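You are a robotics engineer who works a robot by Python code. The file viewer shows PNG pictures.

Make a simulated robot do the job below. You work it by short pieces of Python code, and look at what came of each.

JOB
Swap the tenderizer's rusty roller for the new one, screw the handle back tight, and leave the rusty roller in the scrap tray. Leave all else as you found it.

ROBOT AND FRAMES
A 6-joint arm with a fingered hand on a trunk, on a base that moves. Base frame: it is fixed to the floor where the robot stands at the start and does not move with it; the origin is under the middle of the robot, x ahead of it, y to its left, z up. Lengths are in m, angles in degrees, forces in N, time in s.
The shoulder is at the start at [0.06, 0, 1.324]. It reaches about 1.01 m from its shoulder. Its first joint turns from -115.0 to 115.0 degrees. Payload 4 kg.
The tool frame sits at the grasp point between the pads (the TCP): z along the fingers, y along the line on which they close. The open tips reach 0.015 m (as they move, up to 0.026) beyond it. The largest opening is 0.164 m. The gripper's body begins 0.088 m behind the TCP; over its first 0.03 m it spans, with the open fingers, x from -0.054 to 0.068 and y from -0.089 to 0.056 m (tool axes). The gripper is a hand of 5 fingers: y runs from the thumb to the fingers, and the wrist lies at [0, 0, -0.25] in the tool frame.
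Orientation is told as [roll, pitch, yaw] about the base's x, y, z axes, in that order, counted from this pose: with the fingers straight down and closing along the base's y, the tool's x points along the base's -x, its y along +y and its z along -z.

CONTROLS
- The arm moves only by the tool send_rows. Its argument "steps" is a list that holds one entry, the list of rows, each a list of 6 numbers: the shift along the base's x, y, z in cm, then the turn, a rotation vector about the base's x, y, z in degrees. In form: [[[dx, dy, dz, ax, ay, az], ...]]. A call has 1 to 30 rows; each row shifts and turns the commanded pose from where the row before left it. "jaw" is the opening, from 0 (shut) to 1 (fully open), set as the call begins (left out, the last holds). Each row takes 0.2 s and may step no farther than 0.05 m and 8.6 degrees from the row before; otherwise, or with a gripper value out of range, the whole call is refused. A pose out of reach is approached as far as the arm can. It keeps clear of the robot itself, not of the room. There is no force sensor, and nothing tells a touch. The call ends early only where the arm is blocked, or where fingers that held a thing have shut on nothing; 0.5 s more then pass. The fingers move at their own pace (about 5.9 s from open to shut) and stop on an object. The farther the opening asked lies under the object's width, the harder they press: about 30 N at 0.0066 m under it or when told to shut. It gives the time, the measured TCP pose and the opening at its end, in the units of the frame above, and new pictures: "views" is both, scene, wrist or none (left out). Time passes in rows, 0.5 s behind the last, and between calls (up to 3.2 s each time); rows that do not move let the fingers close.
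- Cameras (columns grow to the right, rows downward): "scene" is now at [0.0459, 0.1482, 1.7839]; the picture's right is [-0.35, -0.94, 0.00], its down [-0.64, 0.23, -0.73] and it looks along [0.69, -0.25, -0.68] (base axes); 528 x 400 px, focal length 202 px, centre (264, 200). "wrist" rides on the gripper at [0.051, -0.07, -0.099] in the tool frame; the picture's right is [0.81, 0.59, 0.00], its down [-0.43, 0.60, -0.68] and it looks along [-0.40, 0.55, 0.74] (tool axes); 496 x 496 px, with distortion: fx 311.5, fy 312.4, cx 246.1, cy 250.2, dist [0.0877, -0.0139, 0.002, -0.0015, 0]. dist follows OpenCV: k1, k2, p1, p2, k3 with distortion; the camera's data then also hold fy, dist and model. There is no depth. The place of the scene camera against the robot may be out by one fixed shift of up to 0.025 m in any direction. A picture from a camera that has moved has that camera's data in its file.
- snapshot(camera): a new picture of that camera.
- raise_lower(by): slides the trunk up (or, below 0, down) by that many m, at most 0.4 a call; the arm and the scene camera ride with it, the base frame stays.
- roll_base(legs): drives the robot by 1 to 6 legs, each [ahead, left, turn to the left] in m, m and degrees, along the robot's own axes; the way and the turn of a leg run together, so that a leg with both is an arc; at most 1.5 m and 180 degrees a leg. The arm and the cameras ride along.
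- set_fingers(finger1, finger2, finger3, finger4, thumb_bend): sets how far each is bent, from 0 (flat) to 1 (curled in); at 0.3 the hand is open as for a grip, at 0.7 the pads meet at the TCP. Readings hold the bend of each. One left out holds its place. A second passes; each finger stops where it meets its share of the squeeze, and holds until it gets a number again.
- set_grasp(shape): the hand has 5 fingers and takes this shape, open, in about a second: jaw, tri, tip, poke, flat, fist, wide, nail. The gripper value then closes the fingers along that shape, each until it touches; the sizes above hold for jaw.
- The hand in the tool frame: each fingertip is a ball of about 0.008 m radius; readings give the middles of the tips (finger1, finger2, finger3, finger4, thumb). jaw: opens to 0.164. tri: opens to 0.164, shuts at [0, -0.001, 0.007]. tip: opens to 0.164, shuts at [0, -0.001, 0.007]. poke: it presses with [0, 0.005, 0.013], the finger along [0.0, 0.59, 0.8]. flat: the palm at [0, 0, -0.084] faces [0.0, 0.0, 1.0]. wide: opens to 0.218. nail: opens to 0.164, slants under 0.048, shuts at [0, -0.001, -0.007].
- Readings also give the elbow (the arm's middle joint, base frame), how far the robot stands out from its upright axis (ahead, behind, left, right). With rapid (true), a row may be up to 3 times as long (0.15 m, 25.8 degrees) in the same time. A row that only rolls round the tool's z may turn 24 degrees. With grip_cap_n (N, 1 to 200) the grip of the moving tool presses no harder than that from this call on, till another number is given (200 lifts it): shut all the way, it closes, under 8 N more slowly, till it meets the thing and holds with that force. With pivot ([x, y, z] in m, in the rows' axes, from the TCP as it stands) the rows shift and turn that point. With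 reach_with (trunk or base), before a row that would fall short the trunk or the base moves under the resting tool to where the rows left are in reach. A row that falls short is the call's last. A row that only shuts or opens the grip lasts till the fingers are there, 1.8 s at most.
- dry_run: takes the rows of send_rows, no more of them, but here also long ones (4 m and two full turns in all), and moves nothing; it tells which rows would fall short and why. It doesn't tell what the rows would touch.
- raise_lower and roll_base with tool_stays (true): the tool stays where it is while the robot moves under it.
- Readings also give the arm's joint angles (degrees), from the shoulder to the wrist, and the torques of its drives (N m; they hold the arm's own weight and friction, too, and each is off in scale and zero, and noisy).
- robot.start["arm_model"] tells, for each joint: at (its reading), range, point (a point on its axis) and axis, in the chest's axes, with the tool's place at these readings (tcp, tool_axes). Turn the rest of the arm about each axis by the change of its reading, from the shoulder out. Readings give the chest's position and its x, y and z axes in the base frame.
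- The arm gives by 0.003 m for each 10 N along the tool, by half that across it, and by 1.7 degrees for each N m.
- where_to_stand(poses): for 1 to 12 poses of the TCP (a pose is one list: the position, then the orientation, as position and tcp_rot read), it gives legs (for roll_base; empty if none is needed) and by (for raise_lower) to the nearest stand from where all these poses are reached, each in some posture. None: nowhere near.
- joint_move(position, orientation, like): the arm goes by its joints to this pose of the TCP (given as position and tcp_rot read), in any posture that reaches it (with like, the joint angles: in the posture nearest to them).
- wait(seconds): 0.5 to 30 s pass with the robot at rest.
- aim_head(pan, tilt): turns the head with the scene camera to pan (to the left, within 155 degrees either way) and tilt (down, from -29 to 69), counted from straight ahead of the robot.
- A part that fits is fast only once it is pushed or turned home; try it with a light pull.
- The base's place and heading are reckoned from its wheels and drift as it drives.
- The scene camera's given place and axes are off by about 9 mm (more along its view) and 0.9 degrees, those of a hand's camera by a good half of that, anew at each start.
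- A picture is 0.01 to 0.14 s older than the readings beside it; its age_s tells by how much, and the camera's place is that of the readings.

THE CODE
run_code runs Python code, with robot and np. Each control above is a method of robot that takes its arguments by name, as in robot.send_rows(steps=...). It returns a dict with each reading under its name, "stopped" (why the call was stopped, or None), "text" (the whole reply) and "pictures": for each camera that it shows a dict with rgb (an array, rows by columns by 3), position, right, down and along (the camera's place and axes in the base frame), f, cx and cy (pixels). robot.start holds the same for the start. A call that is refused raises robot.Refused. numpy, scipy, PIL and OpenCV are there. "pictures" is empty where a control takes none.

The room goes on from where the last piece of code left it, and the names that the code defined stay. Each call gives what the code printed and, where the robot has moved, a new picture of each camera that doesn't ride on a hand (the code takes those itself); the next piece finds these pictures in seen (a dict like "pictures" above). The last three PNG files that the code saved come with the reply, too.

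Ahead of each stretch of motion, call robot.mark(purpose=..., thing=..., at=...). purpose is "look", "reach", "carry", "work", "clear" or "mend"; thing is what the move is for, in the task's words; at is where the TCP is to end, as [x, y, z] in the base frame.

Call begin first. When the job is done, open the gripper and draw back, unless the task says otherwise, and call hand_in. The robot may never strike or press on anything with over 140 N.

Request:
begin()

```text
The code runs in /workdir/runs/start0.
t: 0.0
position: [0.5147, -0.0678, 1.2172]
tcp_rot: [0.0, 0.1, 0.0]
width: 0.1639
shape: jaw
bend: [0.3, 0.3, 0.3, 0.3, 0.3]
fingertips: [[0.0851, -0.0283, 0.0072], [0.053, 0.0733, 0.0068], [-0.0527, 0.0731, 0.0075], [-0.0851, -0.0272, 0.007], [-0.0001, -0.0893, 0.0068]]
joint angles: [8.6, 10.6, 0.0, 113.8, 0.0, 55.6, -98.6]
joint torques: [-0.22, -17.71, -1.31, -12.66, -0.14, -0.02, 0.08]
elbow: [0.1621, -0.0159, 1.6629]
trunk travel left (down, up): [-0.852, 0.138]
robot x, y, heading: [0.0007, 0.001, 0.0]
stands out: [0.611, 0.308, 0.308, 0.308]
chest position: [0.0013, 0.0006, 1.3238]
chest axes: [[1.0, 0.0, -0.0011], [0.0, 1.0, -0.0006], [0.0011, 0.0006, 1.0]]
head pan, tilt: [-20.3, 42.8]
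at 0 s; pictures: scene
```

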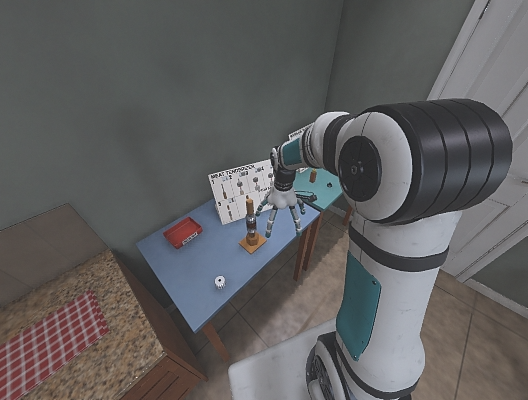

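```python
from PIL import Image
import json
print({k:v for k,v in robot.start.items() if k not in('pictures','text')})
s=robot.snapshot(camera='scene'); w=robot.snapshot(camera='wrist')
print(s['text'])
P0=s['pictures']['scene']; W0=w['pictures']['wrist']
for p in (P0,W0): print({k:v for k,v in p.items() if k!='rgb'})
def crop(p,box,sc,name):
    im=Image.fromarray(p['rgb'] if isinstance(p,dict) else p).crop(box); im=im.resize((int(im.width*sc),int(im.height*sc)),Image.BICUBIC); im.save(name)
crop(P0,(130,130,350,340),5,'a.png')
crop(W0,(0,0,496,496),2,'b.png')
```

```text
{'stopped': None, 't': 0.0, 'position': [0.5147, -0.0678, 1.2172], 'tcp_rot': [0.0, 0.1, 0.0], 'width': 0.1639, 'shape': 'jaw', 'bend': [0.3, 0.3, 0.3, 0.3, 0.3], 'fingertips': [[0.0851, -0.0283, 0.0072], [0.053, 0.0733, 0.0068], [-0.0527, 0.0731, 0.0075], [-0.0851, -0.0272, 0.007], [-0.0001, -0.0893, 0.0068]], 'joint angles': [8.6, 10.6, 0.0, 113.8, 0.0, 55.6, -98.6], 'joint torques': [-0.22, -17.71, -1.31, -12.66, -0.14, -0.02, 0.08], 'elbow': [0.1621, -0.0159, 1.6629], 'trunk travel left (down, up)': [-0.852, 0.138], 'robot x, y, heading': [0.0007, 0.001, 0.0], 'stands out': [0.611, 0.308, 0.308, 0.308], 'chest position': [0.0013, 0.0006, 1.3238], 'chest axes': [[1.0, 0.0, -0.0011], [0.0, 1.0, -0.0006], [0.0011, 0.0006, 1.0]], 'head pan, tilt': [-20.3, 42.8], 'arm_model': {'at': [8.63, 10.6, 0.0, 113.84, -0.01, 55.56, -98.63], 'range': [[-112.0, 112.0], [-18.0, 155.0], [0.0, 0.0], [2.0, 147.0], [-164.0, 164.0], [-81.0, 81.0], [-172.0, 172.0]], 'point': [[0.0586, -0.0008, -0.0996], [0.0585, -0.0008, 0.0004], [0.0777, -0.0038, 0.1044], [0.1602, -0.0165, 0.3401], [0.2875, -0.0358, 0.2992], [0.5118, -0.0697, 0.1439], [0.5119, -0.0697, 0.0739]], 'axis': [[0.0011, 0.0006, -1.0], [0.1501, 0.9887, 0.0008],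 [0.0, 0.0, 0.0], [0.1501, 0.9887, 0.0008], [0.816, -0.1234, -0.5647], [0.15, 0.9887, 0.0007], [0.0011, 0.0005, -1.0]], 'slides': [False, False, False, False, False, False, False], 'tcp': [0.5121, -0.0696, -0.1061], 'tool_axes': [[-1.0, 0.0, -0.0011], [0.0, 1.0, 0.0005], [0.0011, 0.0005, -1.0]]}}
taken
{'position': array([0.0459, 0.1482, 1.7839]), 'right': array([-0.3464, -0.9381,  0.001 ]), 'down': array([-0.6377,  0.2348, -0.7336]), 'along': array([ 0.688 , -0.2548, -0.6796]), 'f': 201.6, 'cx': 264.0, 'cy': 200.0, 'age_s': 0.054}
{'position': array([ 0.464 , -0.1383,  1.3172]), 'right': array([-8.086e-01,  5.884e-01,  6.000e-04]), 'down': array([0.4341, 0.5958, 0.6756]), 'along': array([ 0.3972,  0.5466, -0.7372]), 'f': 311.5, 'cx': 246.1, 'cy': 250.2, 'fy': 312.4, 'dist': array([ 0.0877, -0.0139,  0.002 , -0.0015,  0.    ]), 'model': 'radial', 'age_s': 0.041}
at 0 s; pictures: a.png, b.png
```

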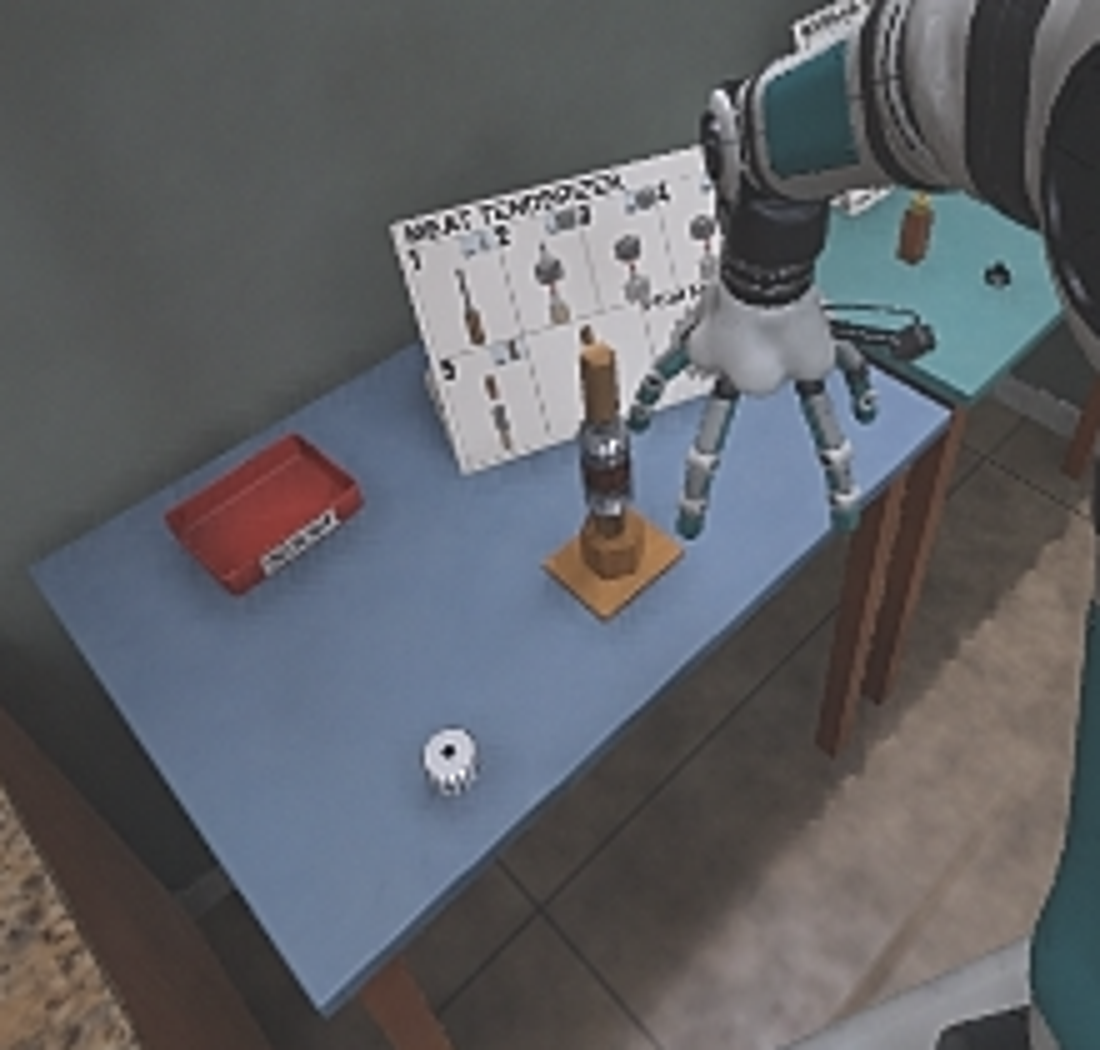

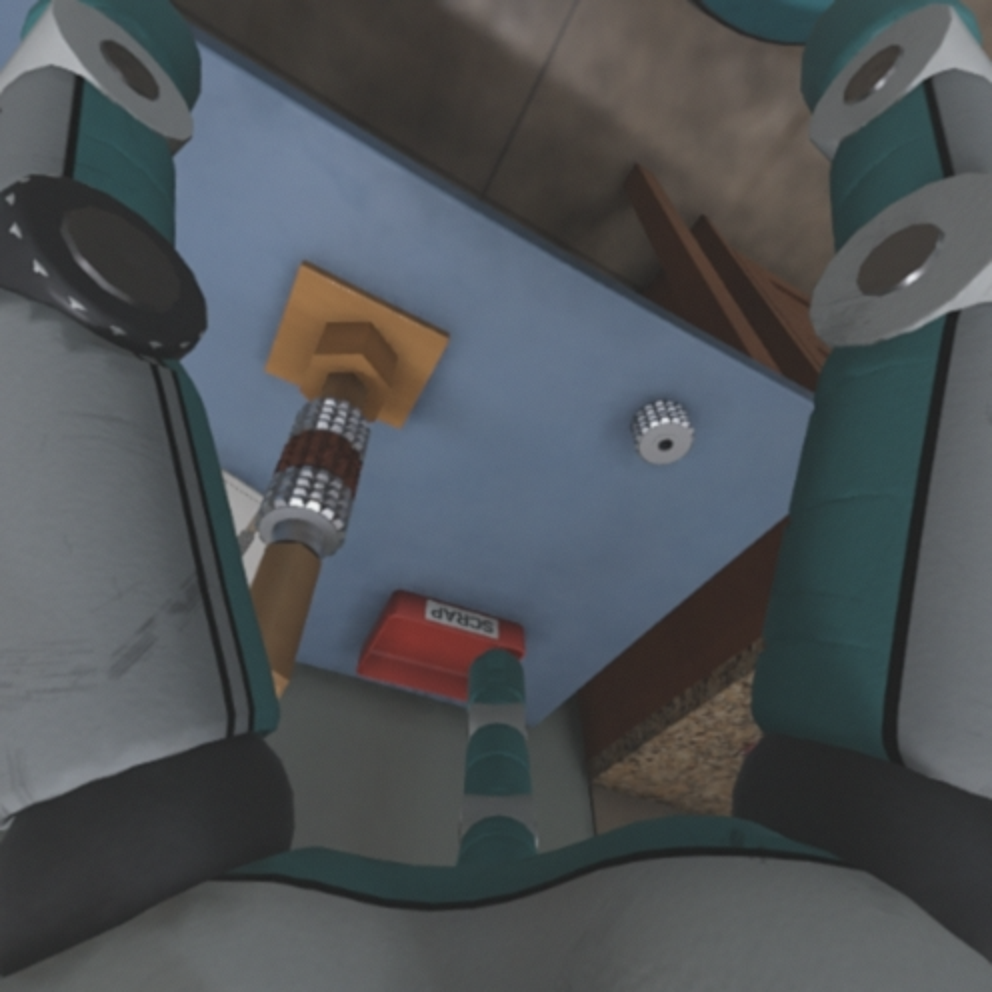

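```python
import cv2
from scipy.spatial.transform import Rotation as Rot
def avg(cam,n=6):
    ps=[robot.snapshot(camera=cam)['pictures'][cam] for i in range(n)]
    p=dict(ps[-1]); p['rgb']=np.mean([q['rgb'].astype(float) for q in ps],0).round().astype(np.uint8); return p
def ray(p,u,v):
    if 'dist' in p:
        K=np.array([[p['f'],0,p['cx']],[0,p.get('fy',p['f']),p['cy']],[0,0,1]])
        x,y=cv2.undistortPoints(np.array([[[u,v]]],float),K,np.array(p['dist'])).ravel()
    else: x,y=(u-p['cx'])/p['f'],(v-p['cy'])/p['f']
    d=p['right']*x+p['down']*y+p['along']; return np.array(p['position']),d/np.linalg.norm(d)
def proj(p,X):
    X=np.atleast_2d(X)-p['position']; c=np.stack([X@p['right'],X@p['down'],X@p['along']],1)
    K=np.array([[p['f'],0,p['cx']],[0,p.get('fy',p['f']),p['cy']],[0,0,1]])
    return cv2.projectPoints(c,np.zeros(3),np.zeros(3),K,np.array(p.get('dist',np.zeros(5)),float))[0].reshape(-1,2)
def tri(*rs):
    A=sum(np.eye(3)-np.outer(d,d) for o,d in rs); b=sum((np.eye(3)-np.outer(d,d))@o for o,d in rs)
    X=np.linalg.solve(A,b); return X.round(4),[round(float(np.linalg.norm(np.cross(X-o,d))),4) for o,d in rs]
def onz(p,u,v,z):
    o,d=ray(p,u,v); return (o+d*(z-o[2])/d[2]).round(4)
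P0=avg('scene',10); W0=avg('wrist',6)
print(tri(ray(P0,219.6,280.2),ray(W0,333,221.5)))
for a,b in [((130+684/5,130+551/5),(304/2,262/2)),((130+606/5,130+615/5),(450/2,336/2)),((130+543/5,130+565/5),(402/2,428/2)),((130+322/5,130+1003/5),(1000/2,500/2))]:
    print(tri(ray(P0,*a),ray(W0,*b)))
crop(P0,(200,150,300,260),10,'a.png')
crop(W0,(100,120,240,360),5,'b.png')
crop(W0,(300,185,365,245),12,'c.png')
```

```text
(array([0.5226, 0.1941, 0.901 ]), [0.0122, 0.0122])
(array([ 0.6465, -0.0824,  0.911 ]), [0.0116, 0.0116])
(array([0.6079, 0.0162, 0.899 ]), [0.011, 0.011])
(array([0.6896, 0.0582, 0.8988]), [0.011, 0.011])
(array([0.341 , 0.3137, 0.9718]), [0.019, 0.019])
at 0 s; pictures: a.png, b.png, c.png
```

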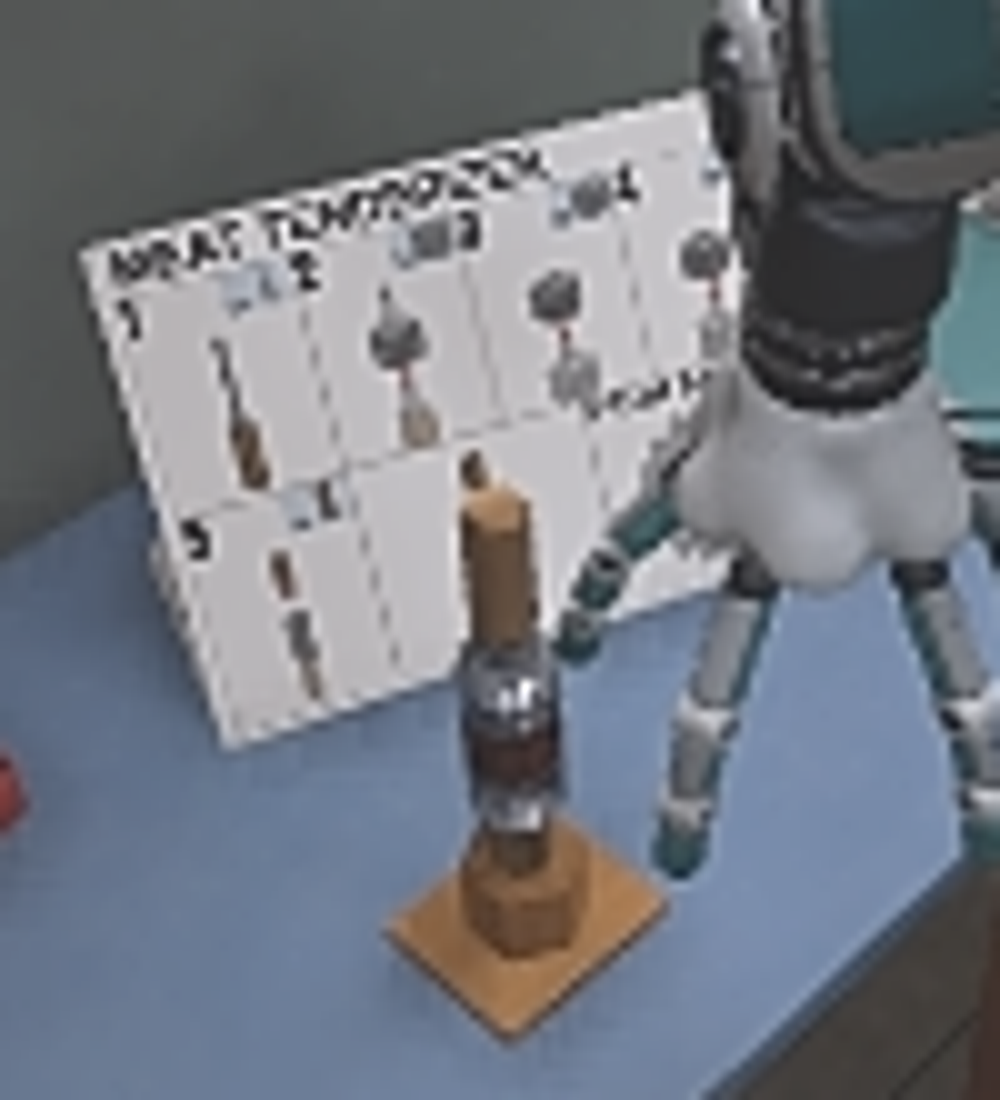

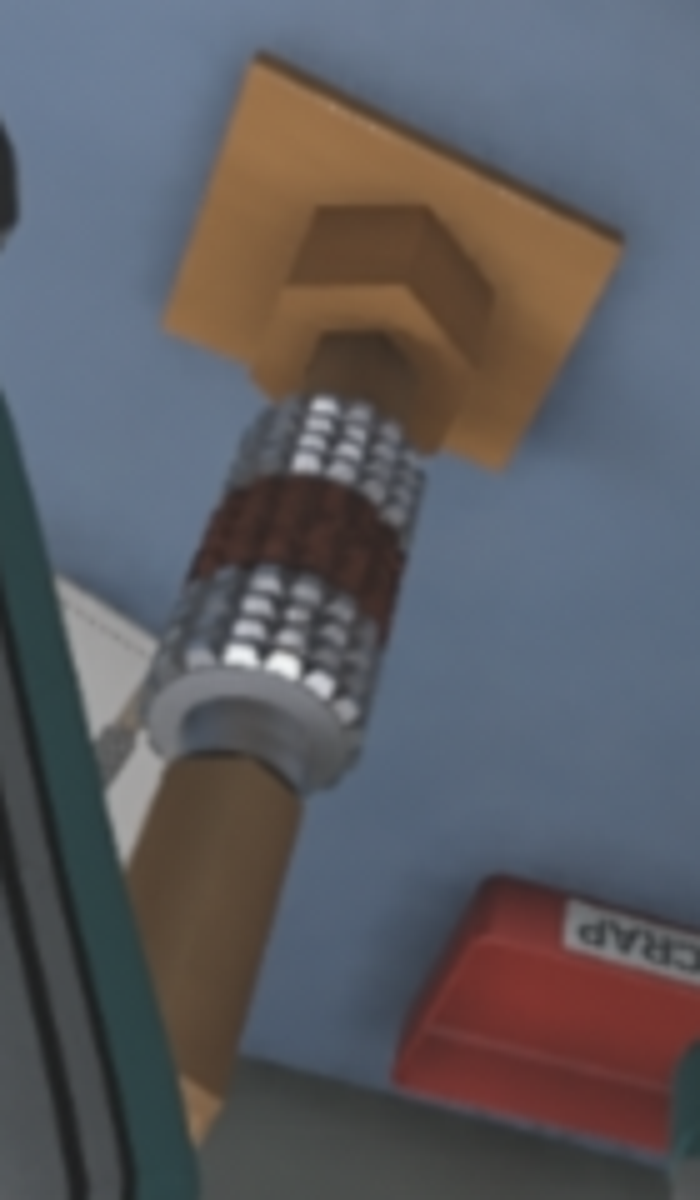

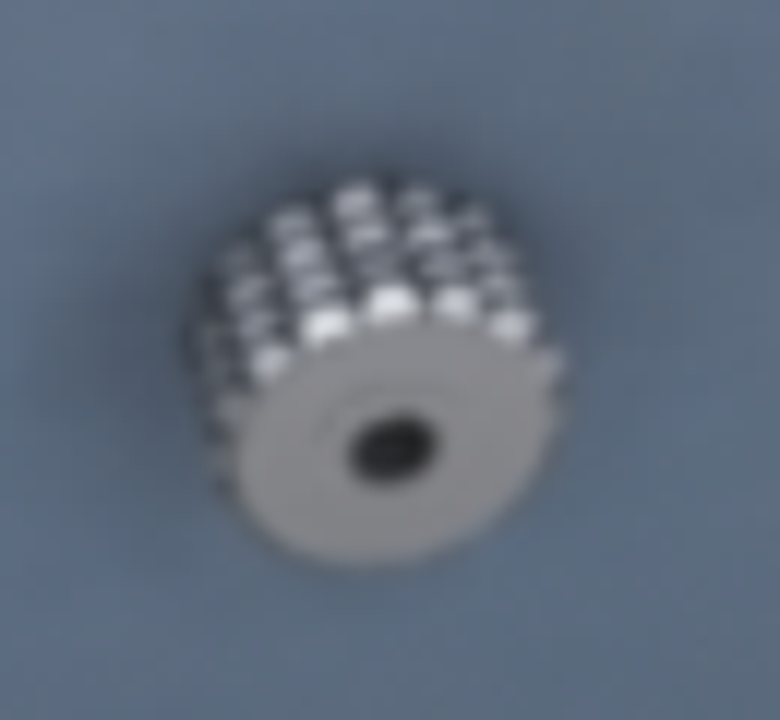

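```python
R0=np.diag([-1.,1,-1])
def Rtool(rpy): return Rot.from_euler('xyz',rpy,degrees=True).as_matrix()@R0
def tips(r): return np.array(r['position'])+np.array(r['fingertips'])@Rtool(r['tcp_rot']).T
T=tips(robot.start); print(T.round(4)); print(proj(P0,T).round(1)); print(proj(W0,T).round(1))
from PIL import ImageDraw
def gcrop(p,box,sc,name,pts=None,step=10,gamma=1.0):
    a=p['rgb'] if isinstance(p,dict) else p
    if gamma!=1: a=(255*(a/255.)**gamma).astype(np.uint8)
    im=Image.fromarray(a).crop(box); im=im.resize((int(im.width*sc),int(im.height*sc)),Image.BICUBIC); d=ImageDraw.Draw(im)
    for u in range(-(-box[0]//step)*step,box[2],step):
        x=(u+.5-box[0])*sc; d.line([x,0,x,8],fill='yellow'); d.text((x+2,8),str(u),fill='yellow')
    for v in range(-(-box[1]//step)*step,box[3],step):
        y=(v+.5-box[1])*sc; d.line([0,y,8,y],fill='yellow'); d.text((10,y-4),str(v),fill='yellow')
    if pts is not None:
        for u,v in pts:
            x=(u+.5-box[0])*sc;y=(v+.5-box[1])*sc; d.ellipse([x-1.5,y-1.5,x+1.5,y+1.5],fill=(0,255,0))
    if name: im.save(name)
    return im
gcrop(P0,(230,180,320,260),11,'a.png',proj(P0,T))
gcrop(W0,(210,300,290,440),7,'b.png',proj(W0,T))
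gcrop(P0,(150,200,240,300),10,'c.png')
```

```text
[[ 0.4296 -0.0961  1.2101]
 [ 0.4617  0.0055  1.2105]
 [ 0.5674  0.0053  1.2096]
 [ 0.5998 -0.095   1.2101]
 [ 0.5148 -0.1571  1.2104]]
[[290.9 233.5]
 [261.  234.5]
 [251.9 214.2]
 [272.6 202.6]
 [295.5 212.8]]
[[442.3  17.8]
 [422.4 276.2]
 [247.4 341.7]
 [ 73.6 275.7]
 [ 50.9  21.2]]
at 0 s; pictures: a.png, b.png, c.png
```

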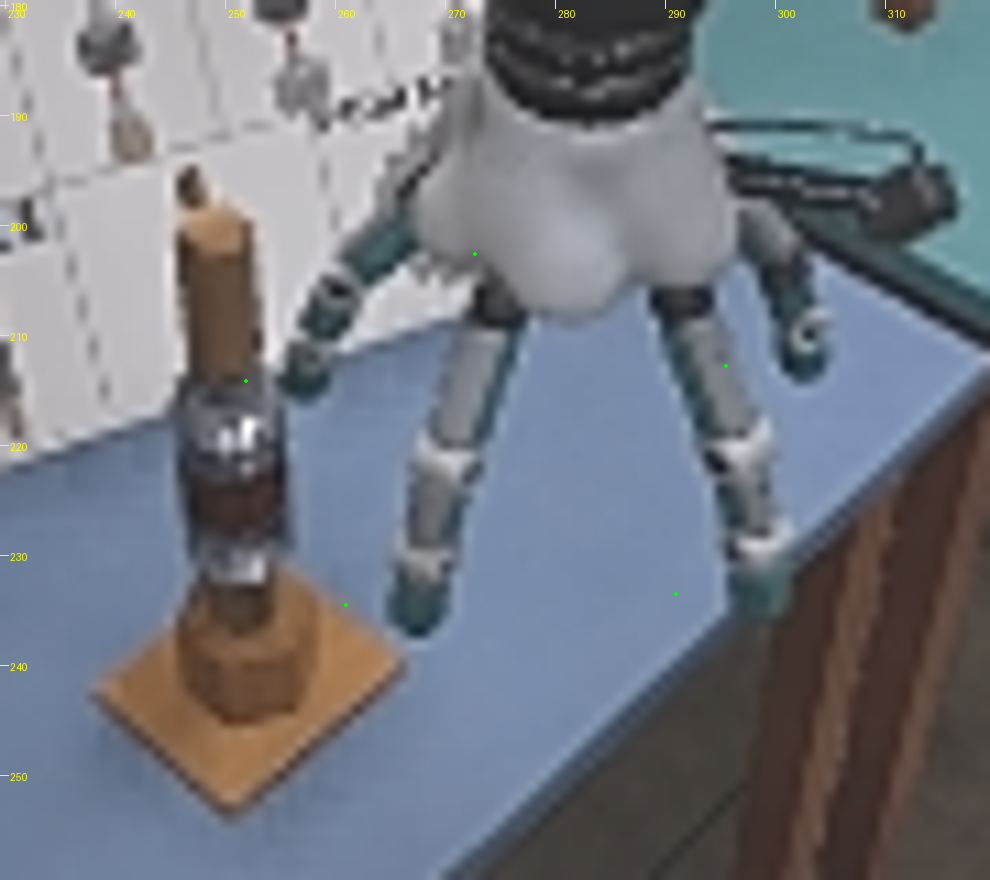

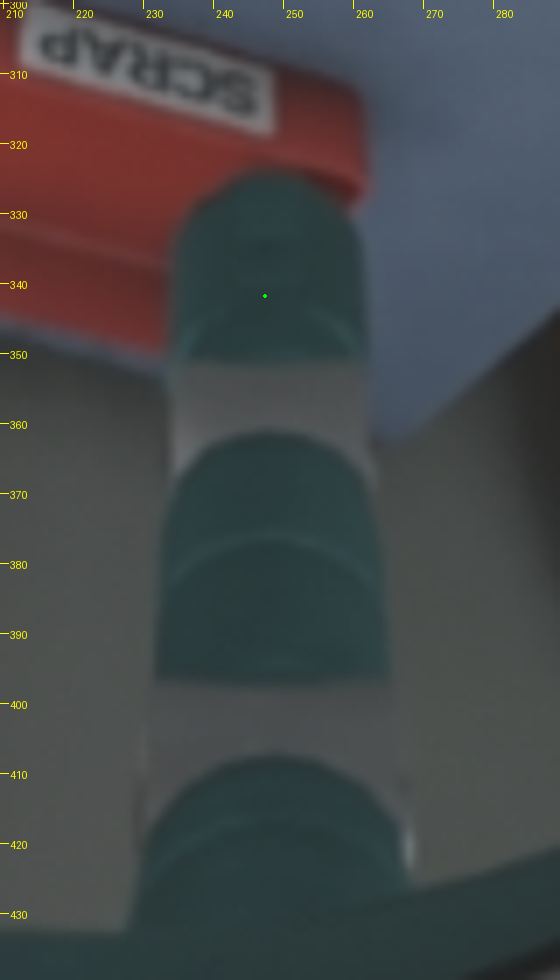

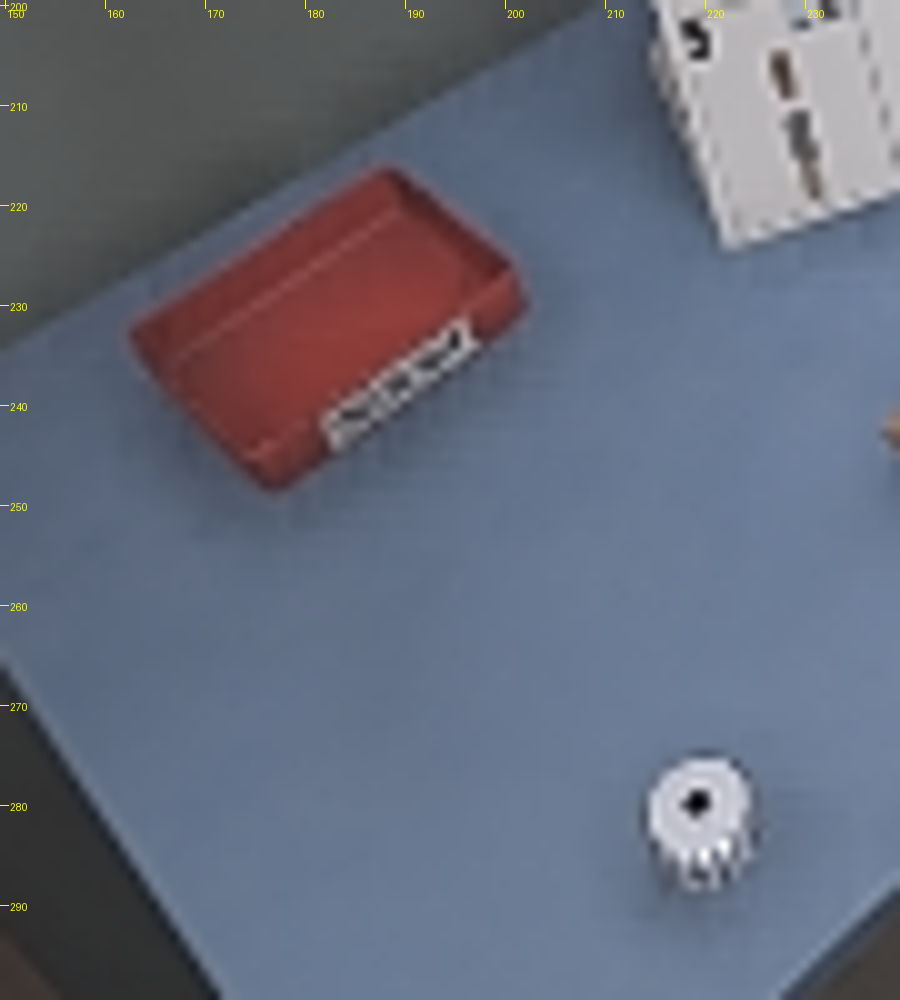

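```python
from scipy.optimize import least_squares
def adj(p,x):
    q=dict(p); R=Rot.from_rotvec(x[3:6]).as_matrix(); q['position']=p['position']+x[:3]
    for k in('right','down','along'): q[k]=R@p[k]
    return q
obs_t={0:(298.3,232.8),1:(267.4,234.2),2:(257.2,213.3),4:(302.4,211.5)}
pairs=[((219.2,279.7),(332.3,222.0)),((266.3,239.6),(151.3,130.8)),((250.6,253.0),(224.3,168.3)),((238.0,242.3),(199.8,213.8)),((136.0,243.2),(265,363)),((176.8,248.8),(261.5,312.5)),((202.2,230.5),(198.0,294.5))]
def f(x):
    q=adj(P0,x); r=[x[:3]/0.015,x[3:6]/np.radians(.7)]
    for i,o in obs_t.items(): r.append((proj(q,T[i])[0]-o)/.5)
    for j,(a,b) in enumerate(pairs):
        X=x[6+3*j:9+3*j]; r+= [(proj(q,X)[0]-a)/.5,(proj(W0,X)[0]-b)/2.5]
    return np.concatenate(r)
x0=np.r_[np.zeros(6),np.concatenate([tri(ray(P0,*a),ray(W0,*b))[0] for a,b in pairs])]
s=least_squares(f,x0); print(s.cost,s.x[:3],np.degrees(s.x[3:6])); print(s.x[6:].reshape(-1,3).round(4))
SC=s.x[:6]; Pc=adj(P0,SC)
Xs=s.x[6:].reshape(-1,3); c=(Xs[1]+Xs[3])/2; print('stand',c)
for z in np.arange(0.88,1.22,0.02): print(round(z,2),proj(Pc,[c[0],c[1],z]).round(1),proj(W0,[c[0],c[1],z]).round(1))
```

```text
3.62204456432867 [ 0.01184554  0.00973115 -0.01860893] [ 0.88740576 -0.69006753 -0.1414095 ]
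[[ 0.536   0.2129  0.8882]
 [ 0.6819 -0.0708  0.8637]
 [ 0.6321  0.035   0.8649]
 [ 0.7222  0.0783  0.8628]
 [ 0.9316  0.6068  0.8484]
 [ 0.8046  0.3939  0.855 ]
 [ 0.8818  0.2497  0.8555]]
stand [0.70204094 0.00374017 0.86325359]
0.88 [[252. 239.]] [[176.7 181.9]]
0.9 [[251.8 236.8]] [[174.6 188.6]]
0.92 [[251.6 234.4]] [[172.4 195.8]]
0.94 [[251.3 232. ]] [[170.  203.5]]
0.96 [[251.1 229.5]] [[167.5 211.7]]
0.98 [[250.9 227. ]] [[164.7 220.5]]
1.0 [[250.6 224.4]] [[161.8 229.8]]
1.02 [[250.4 221.7]] [[158.6 239.9]]
1.04 [[250.1 219. ]] [[155.1 250.8]]
1.06 [[249.8 216.2]] [[151.3 262.6]]
1.08 [[249.6 213.3]] [[147.2 275.5]]
1.1 [[249.3 210.3]] [[142.6 289.5]]
1.12 [[249.  207.2]] [[137.6 304.9]]
1.14 [[248.7 204. ]] [[131.9 321.9]]
1.16 [[248.4 200.8]] [[125.6 340.9]]
1.18 [[248.  197.4]] [[118.5 362.1]]
1.2 [[247.7 193.9]] [[110.4 386.1]]
at 0 s; pictures: none, as the robot has not moved
```

```python
ZT=0.856
for n,uv in dict(near=(194,330.4),right=(320,212),left=(136,243.2),cardL=(222,224),cardR=(272,208.5)).items(): print(n,onz(Pc,*uv,ZT))
for uv in [(162.2,232.5),(188,216),(200.8,226),(174,245)]: print('tray rim',onz(Pc,*uv,ZT+.03))
print('card top',onz(Pc,208,174.5,1.1),onz(Pc,270,159,1.1))
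print('leg foot',onz(Pc,229,363,0),onz(Pc,296,281,0))
print(robot.where_to_stand(poses=[[0.89,0.35,0.885,0,0,-90],[0.70,0,1.25,0,0,-90],[0.70,0,1.0,0,0,-90],[0.536,0.213,0.875,0,0,-90]]))
gcrop(P0,(150,250,400,400),4,'a.png',gamma=.7)
```

```text
near [0.3832 0.3481 0.856 ]
right [ 0.7627 -0.4595  0.856 ]
left [0.9231 0.6027 0.856 ]
cardL [0.8881 0.1324 0.856 ]
cardR [ 0.9005 -0.1929  0.856 ]
tray rim [0.9205 0.4571 0.886 ]
tray rim [0.9976 0.3114 0.886 ]
tray rim [0.89   0.2496 0.886 ]
tray rim [0.8092 0.3986 0.886 ]
card top [1.0631 0.1383 1.1   ] [ 1.0866 -0.2525  1.1   ]
leg foot [0.4031 0.3208 0.    ] [ 0.7604 -0.377   0.    ]
{'stopped': None, 'text': 'legs: [[0.225, 0.0, 0.0]]\nby: -0.1', 'legs': [[0.225, 0.0, 0.0]], 'by': -0.1, 'pictures': {}}
at 0 s; pictures: scene, a.png
```

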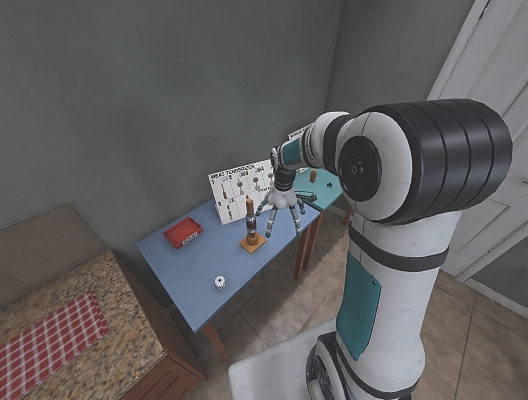

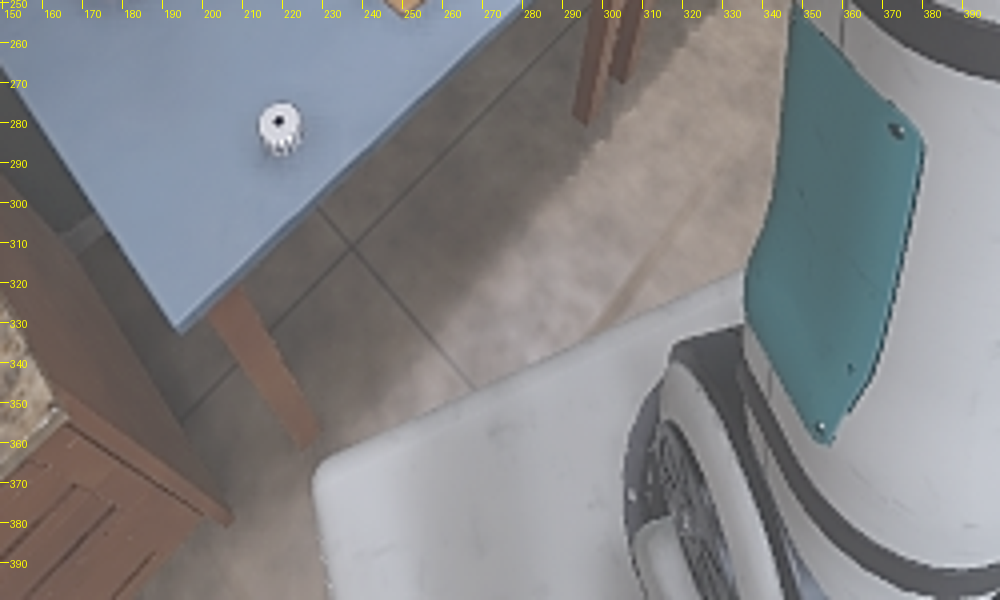

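```python
for uv in [(318.5,82.5),(312,92),(351,108)]: print('foot',onz(W0,*uv,0))
for uv in [(365,175),(392,187)]: print('leg',[onz(W0,*uv,z) for z in (.5,.6,.7)])
for z in (0.1,0.2,0.3,0.4): print(z,onz(Pc,228,367,z),onz(Pc,335,318,z))
for z in (0.4,0.8,1.0,1.15,1.25): print(z,onz(Pc,305,380,z),onz(Pc,317,336,z),onz(Pc,335,331,z))
print(onz(W0,100,20,ZT),onz(W0,405,200,ZT))
gcrop(W0,(280,50,420,220),6,'a.png',gamma=.6)
```

```text
foot [0.4466 0.3055 0.    ]
foot [0.4812 0.3199 0.    ]
foot [0.3843 0.4645 0.    ]
leg [array([0.4546, 0.4322, 0.5   ]), array([0.4557, 0.3624, 0.6   ]), array([0.4569, 0.2926, 0.7   ])]
leg [array([0.4066, 0.5169, 0.5   ]), array([0.4136, 0.4368, 0.6   ]), array([0.4207, 0.3566, 0.7   ])]
0.1 [0.3659 0.3222 0.1   ] [ 0.3645 -0.487   0.1   ]
0.2 [0.3474 0.3123 0.2   ] [ 0.3461 -0.4482  0.2   ]
0.3 [0.3289 0.3025 0.3   ] [ 0.3277 -0.4095  0.3   ]
0.4 [0.3104 0.2926 0.4   ] [ 0.3093 -0.3708  0.4   ]
0.4 [ 0.1228 -0.062   0.4   ] [ 0.2666 -0.2192  0.4   ] [ 0.2513 -0.3303  0.4   ]
0.8 [0.1037 0.0024 0.8   ] [ 0.2054 -0.1087  0.8   ] [ 0.1946 -0.1873  0.8   ]
1.0 [0.0942 0.0347 1.    ] [ 0.1748 -0.0535  1.    ] [ 0.1662 -0.1158  1.    ]
1.15 [0.0871 0.0588 1.15  ] [ 0.1519 -0.012   1.15  ] [ 0.145  -0.0621  1.15  ]
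1.25 [0.0823 0.0749 1.25  ] [0.1366 0.0156 1.25  ] [ 0.1308 -0.0263  1.25  ]
[ 0.6362 -0.1889  0.856 ] [0.4226 0.2699 0.856 ]
at 0 s; pictures: a.png
```

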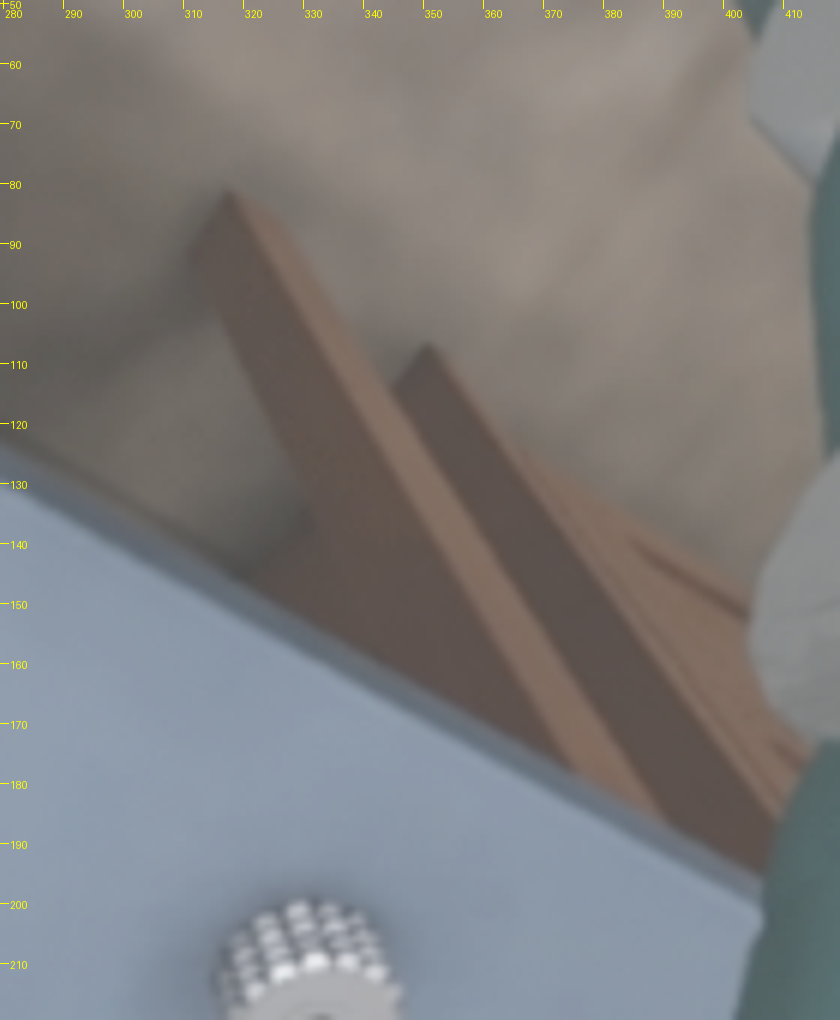

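```python
robot.mark(purpose='reach',thing="tenderizer's handle",at=[0.745,-0.128,1.217])
r=robot.roll_base(legs=[[0.07,-0.06,0],[0.16,0,0]]); print(r['text'])
W1=avg('wrist',4); P1=avg('scene',8); r1=r
crop(W1,(0,0,496,496),2,'a.png')
gcrop(P1,(100,140,320,360),4.5,'b.png')
```

```text
t: 2.8
position: [0.7488, -0.1279, 1.2161]
tcp_rot: [-0.1, 0.2, 0.0]
width: 0.1639
shape: jaw
bend: [0.3, 0.3, 0.3, 0.3, 0.3]
fingertips: [[0.0851, -0.0283, 0.0072], [0.053, 0.0733, 0.0068], [-0.0527, 0.0731, 0.0075], [-0.0851, -0.0272, 0.007], [-0.0001, -0.0893, 0.0068]]
joint angles: [8.6, 10.7, 0.0, 113.7, -0.1, 55.7, -98.5]
joint torques: [-0.21, -18.14, -0.88, -12.4, -0.17, -0.1, 0.03]
elbow: [0.3963, -0.0767, 1.6651]
trunk travel left (down, up): [-0.852, 0.138]
robot x, y, heading: [0.2321, -0.0582, -0.1]
stands out: [0.612, 0.335, 0.318, 0.319]
chest position: [0.2349, -0.0602, 1.3237]
chest axes: [[1.0, -0.0001, -0.0015], [0.0001, 1.0, -0.0006], [0.0015, 0.0006, 1.0]]
head pan, tilt: [-20.3, 42.8]
at 3 s; pictures: scene, a.png, b.png
```

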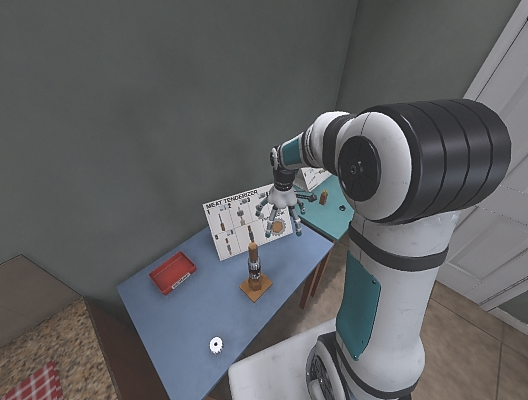

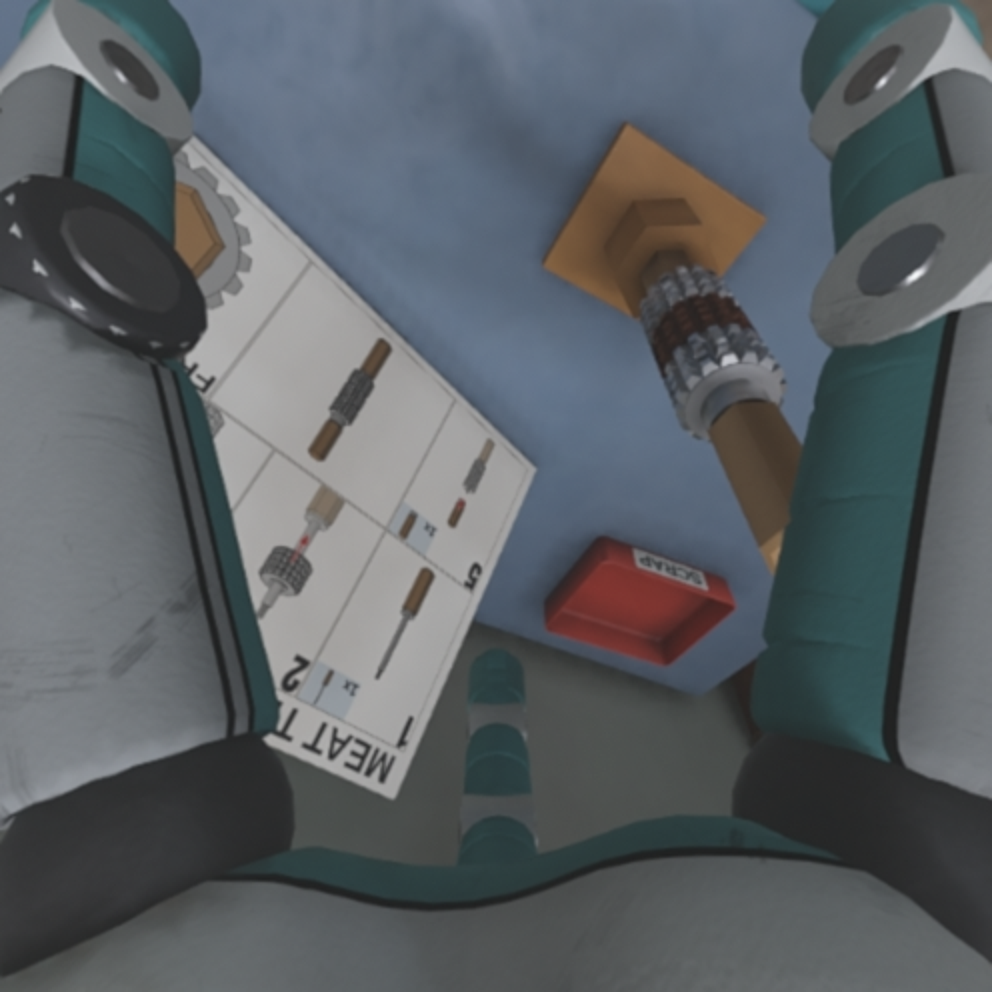

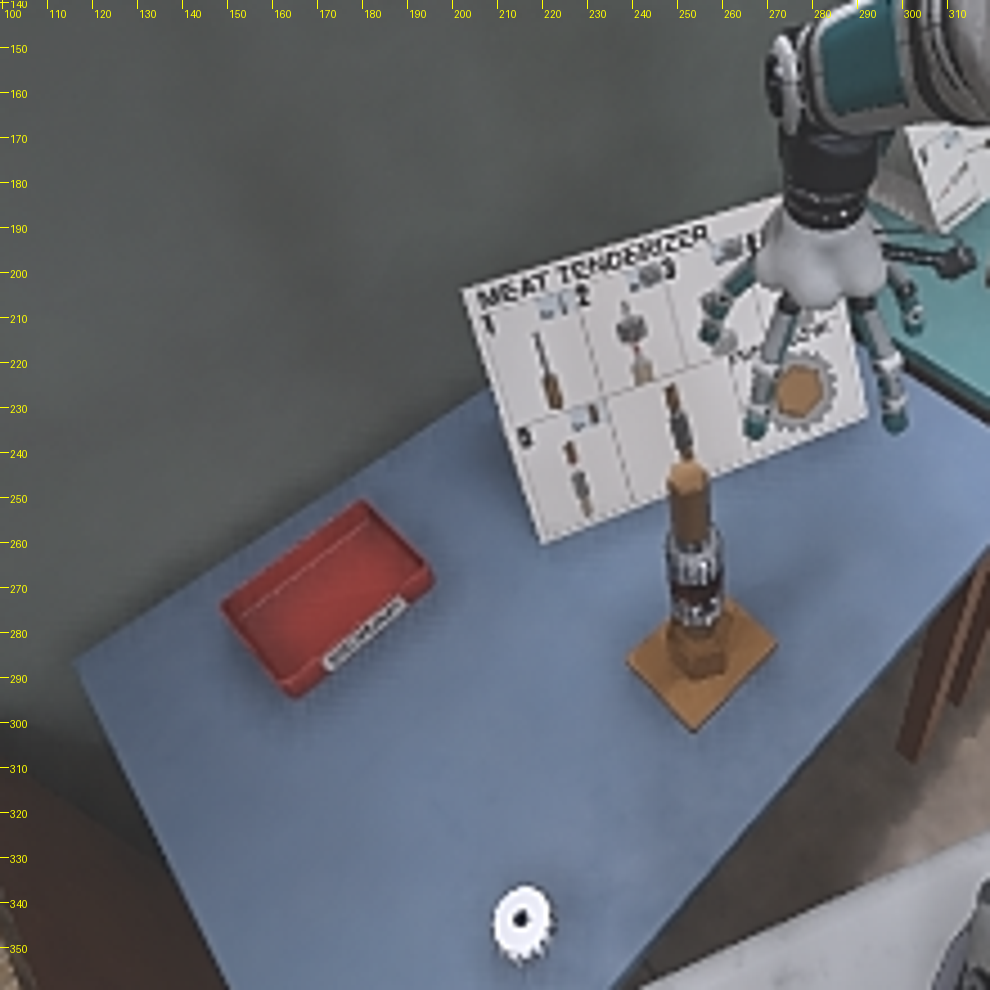

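```python
for a,b in [((151.3,130.8),(313,62)),((224.3,168.3),(382.5,109)),((133,185.3),(271.5,131.5))]:
    print(tri(ray(W0,*a),ray(W1,*b)))
print('card BL',tri(ray(adj(P1,SC),219.8,260.2),ray(W1,268,233.5)),'TL',tri(ray(adj(P1,SC),201.8,203.8),ray(W1,197.5,399.5)))
print('top',tri(ray(adj(P1,SC),252,245.3),ray(Pc,249.2,200.2)))
im=gcrop(W1,(110,150,280,370),5,None); im.rotate(210,expand=True,resample=Image.BICUBIC).save('a.png')
gcrop(W1,(260,50,410,300),4.5,'b.png',gamma=.8)
```

```text
(array([ 0.6856, -0.0684,  0.8563]), [0.0014, 0.0014])
(array([0.635 , 0.0384, 0.8589]), [0.0009, 0.0009])
(array([ 0.7738, -0.0275,  0.8628]), [0.0002, 0.0002])
card BL (array([0.8842, 0.1318, 0.8596]), [0.0007, 0.0007]) TL (array([1.0328, 0.1433, 1.1219]), [0.0022, 0.0022])
top (array([ 7.078e-01, -5.000e-04,  1.157e+00]), [0.0012, 0.0012])
at 3 s; pictures: a.png, b.png
```

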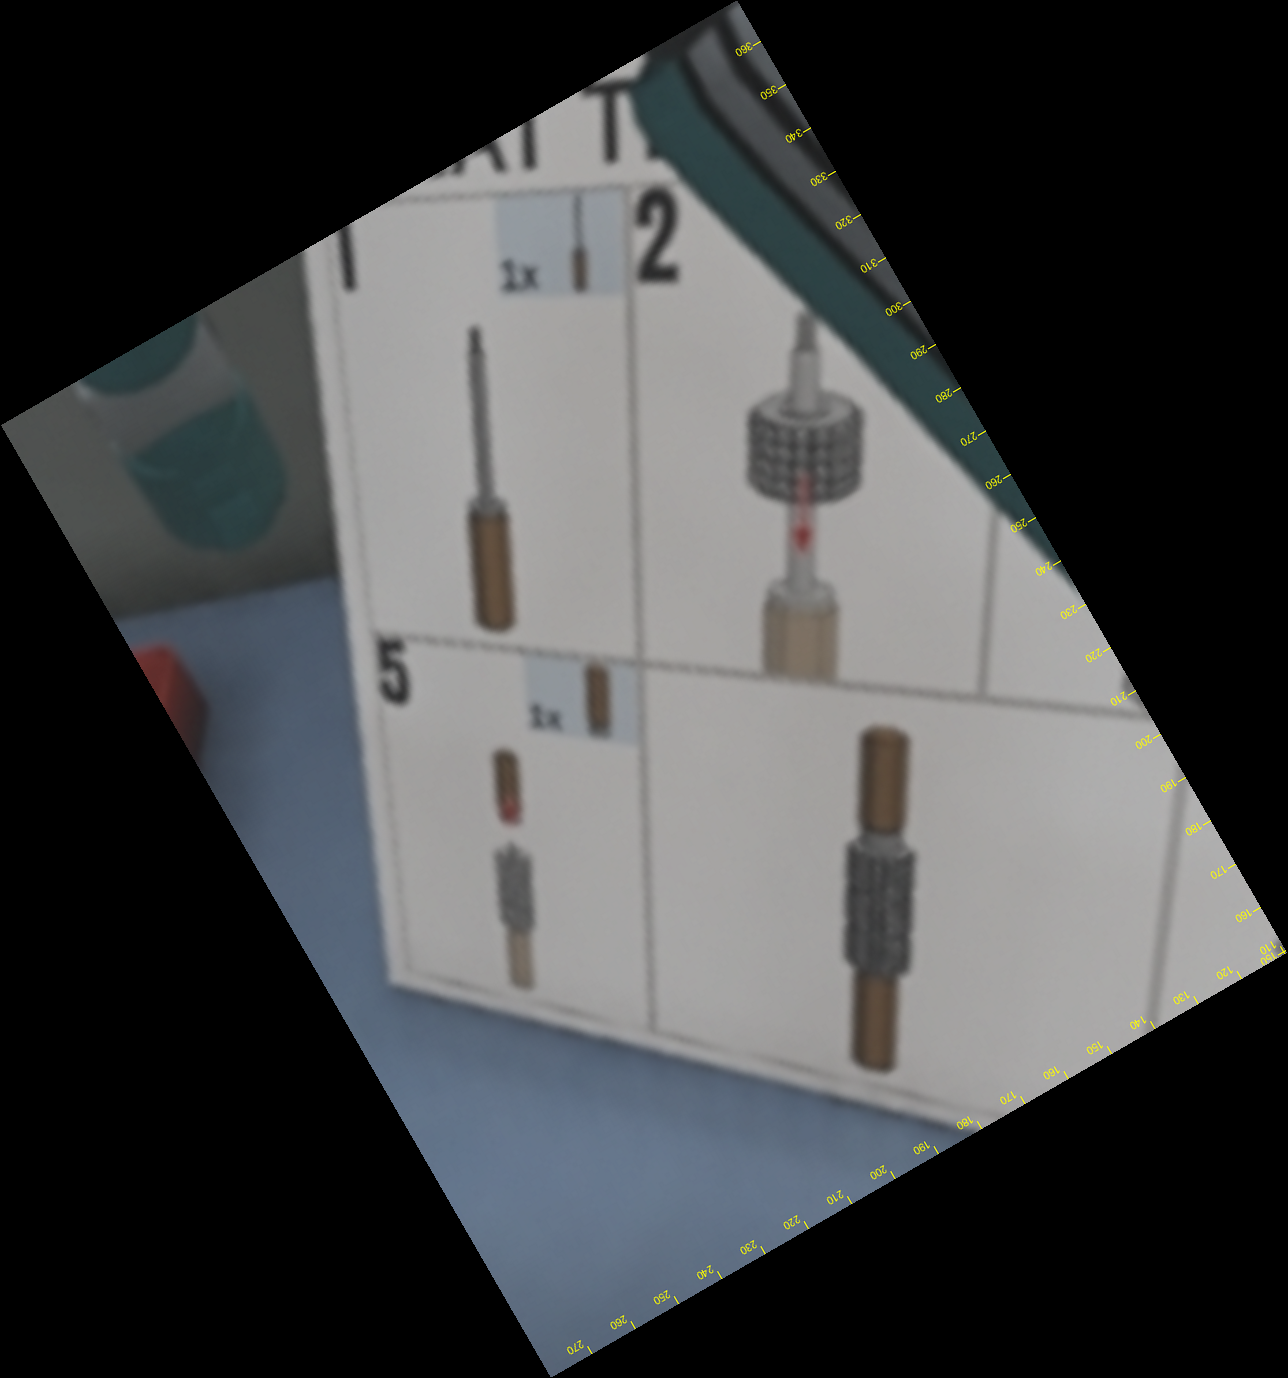

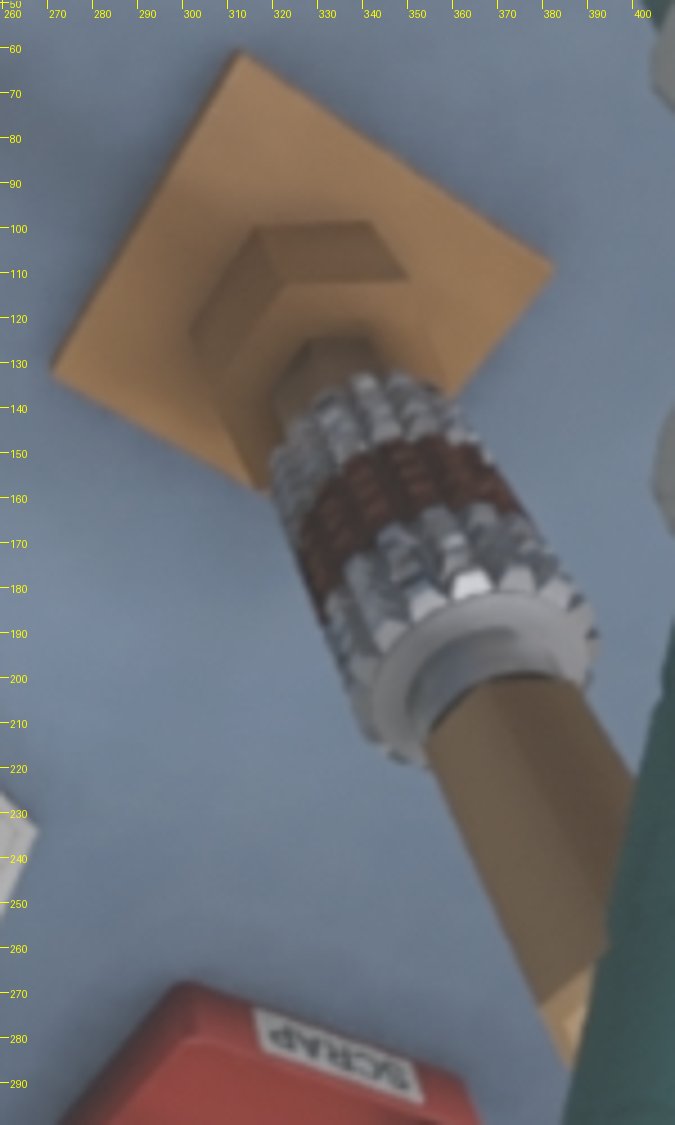

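```python
CP=np.array(r1['position']); CR=Rot.from_euler('xyz',r1['tcp_rot'],degrees=True); CY=0.0
LOG=[]
def show(r): print('t',r['t'],'pos',r['position'],'rot',r['tcp_rot'],'w',r['width'],'stop',r['stopped'],'\n  j',r['joint angles'],'tq',r['joint torques'],'chest z',r['chest position'][2],'| cmd',CP.round(4),round(CY,1))
def send(rows,**k):
    global CP,CR,CY,last
    rows=np.array(rows,float)
    r=robot.send_rows(steps=[rows.round(5).tolist()],**k)
    for q in rows:
        CP=CP+q[:3]/100; CR=Rot.from_rotvec(q[3:],degrees=True)*CR; CY+=q[5]
    last=r; LOG.append(r); show(r)
    if r['stopped']: print(r['text'])
    return r
def prof(n):
    w=np.ones(n)
    if n>=3: w[0]=w[-1]=.55
    return w/w.sum()
def rows_to(p,yaw=None,v=0.03,n=None,p0=None,y0=None,wmax=8.4):
    p0=CP if p0 is None else np.array(p0); y0=CY if y0 is None else y0
    d=np.array(p)-p0; dy=0 if yaw is None else yaw-y0
    if n is None:
        n=1
        while prof(n).max()*np.linalg.norm(d)>v+1e-9 or prof(n).max()*abs(dy)>wmax+1e-9: n+=1
    return [list(np.r_[d*100*w,0,0,dy*w]) for w in prof(n)]
V=[]
def look(name='a.png',n=4):
    w=avg('wrist',n); w['r']=last; V.append(w); print('view',len(V)-1)
    if name: gcrop(w,(0,0,496,496),2,name,step=50,gamma=.8)
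    return w
robot.mark(purpose='reach',thing="tenderizer's handle",at=[0.705,0.003,1.13])
rows=np.array(rows_to([0.712,-0.02,1.216],-80)); rows[0,3]+=0.1; rows[0,4]-=0.2
send(rows,jaw=0.8); look('a.png')
```

```text
t 6.0 pos [0.7108, -0.0199, 1.2185] rot [0.1, -0.2, -80.0] w 0.1307 stop None 
  j [-5.4, 4.5, 0.0, 121.2, -0.2, 54.3, -4.5] tq [-0.24, -14.38, -0.97, -12.63, -0.09, 0.03, -0.04] chest z 1.3244 | cmd [ 0.712 -0.02   1.216] -80.0
view 0
at 6 s; pictures: scene, a.png
```

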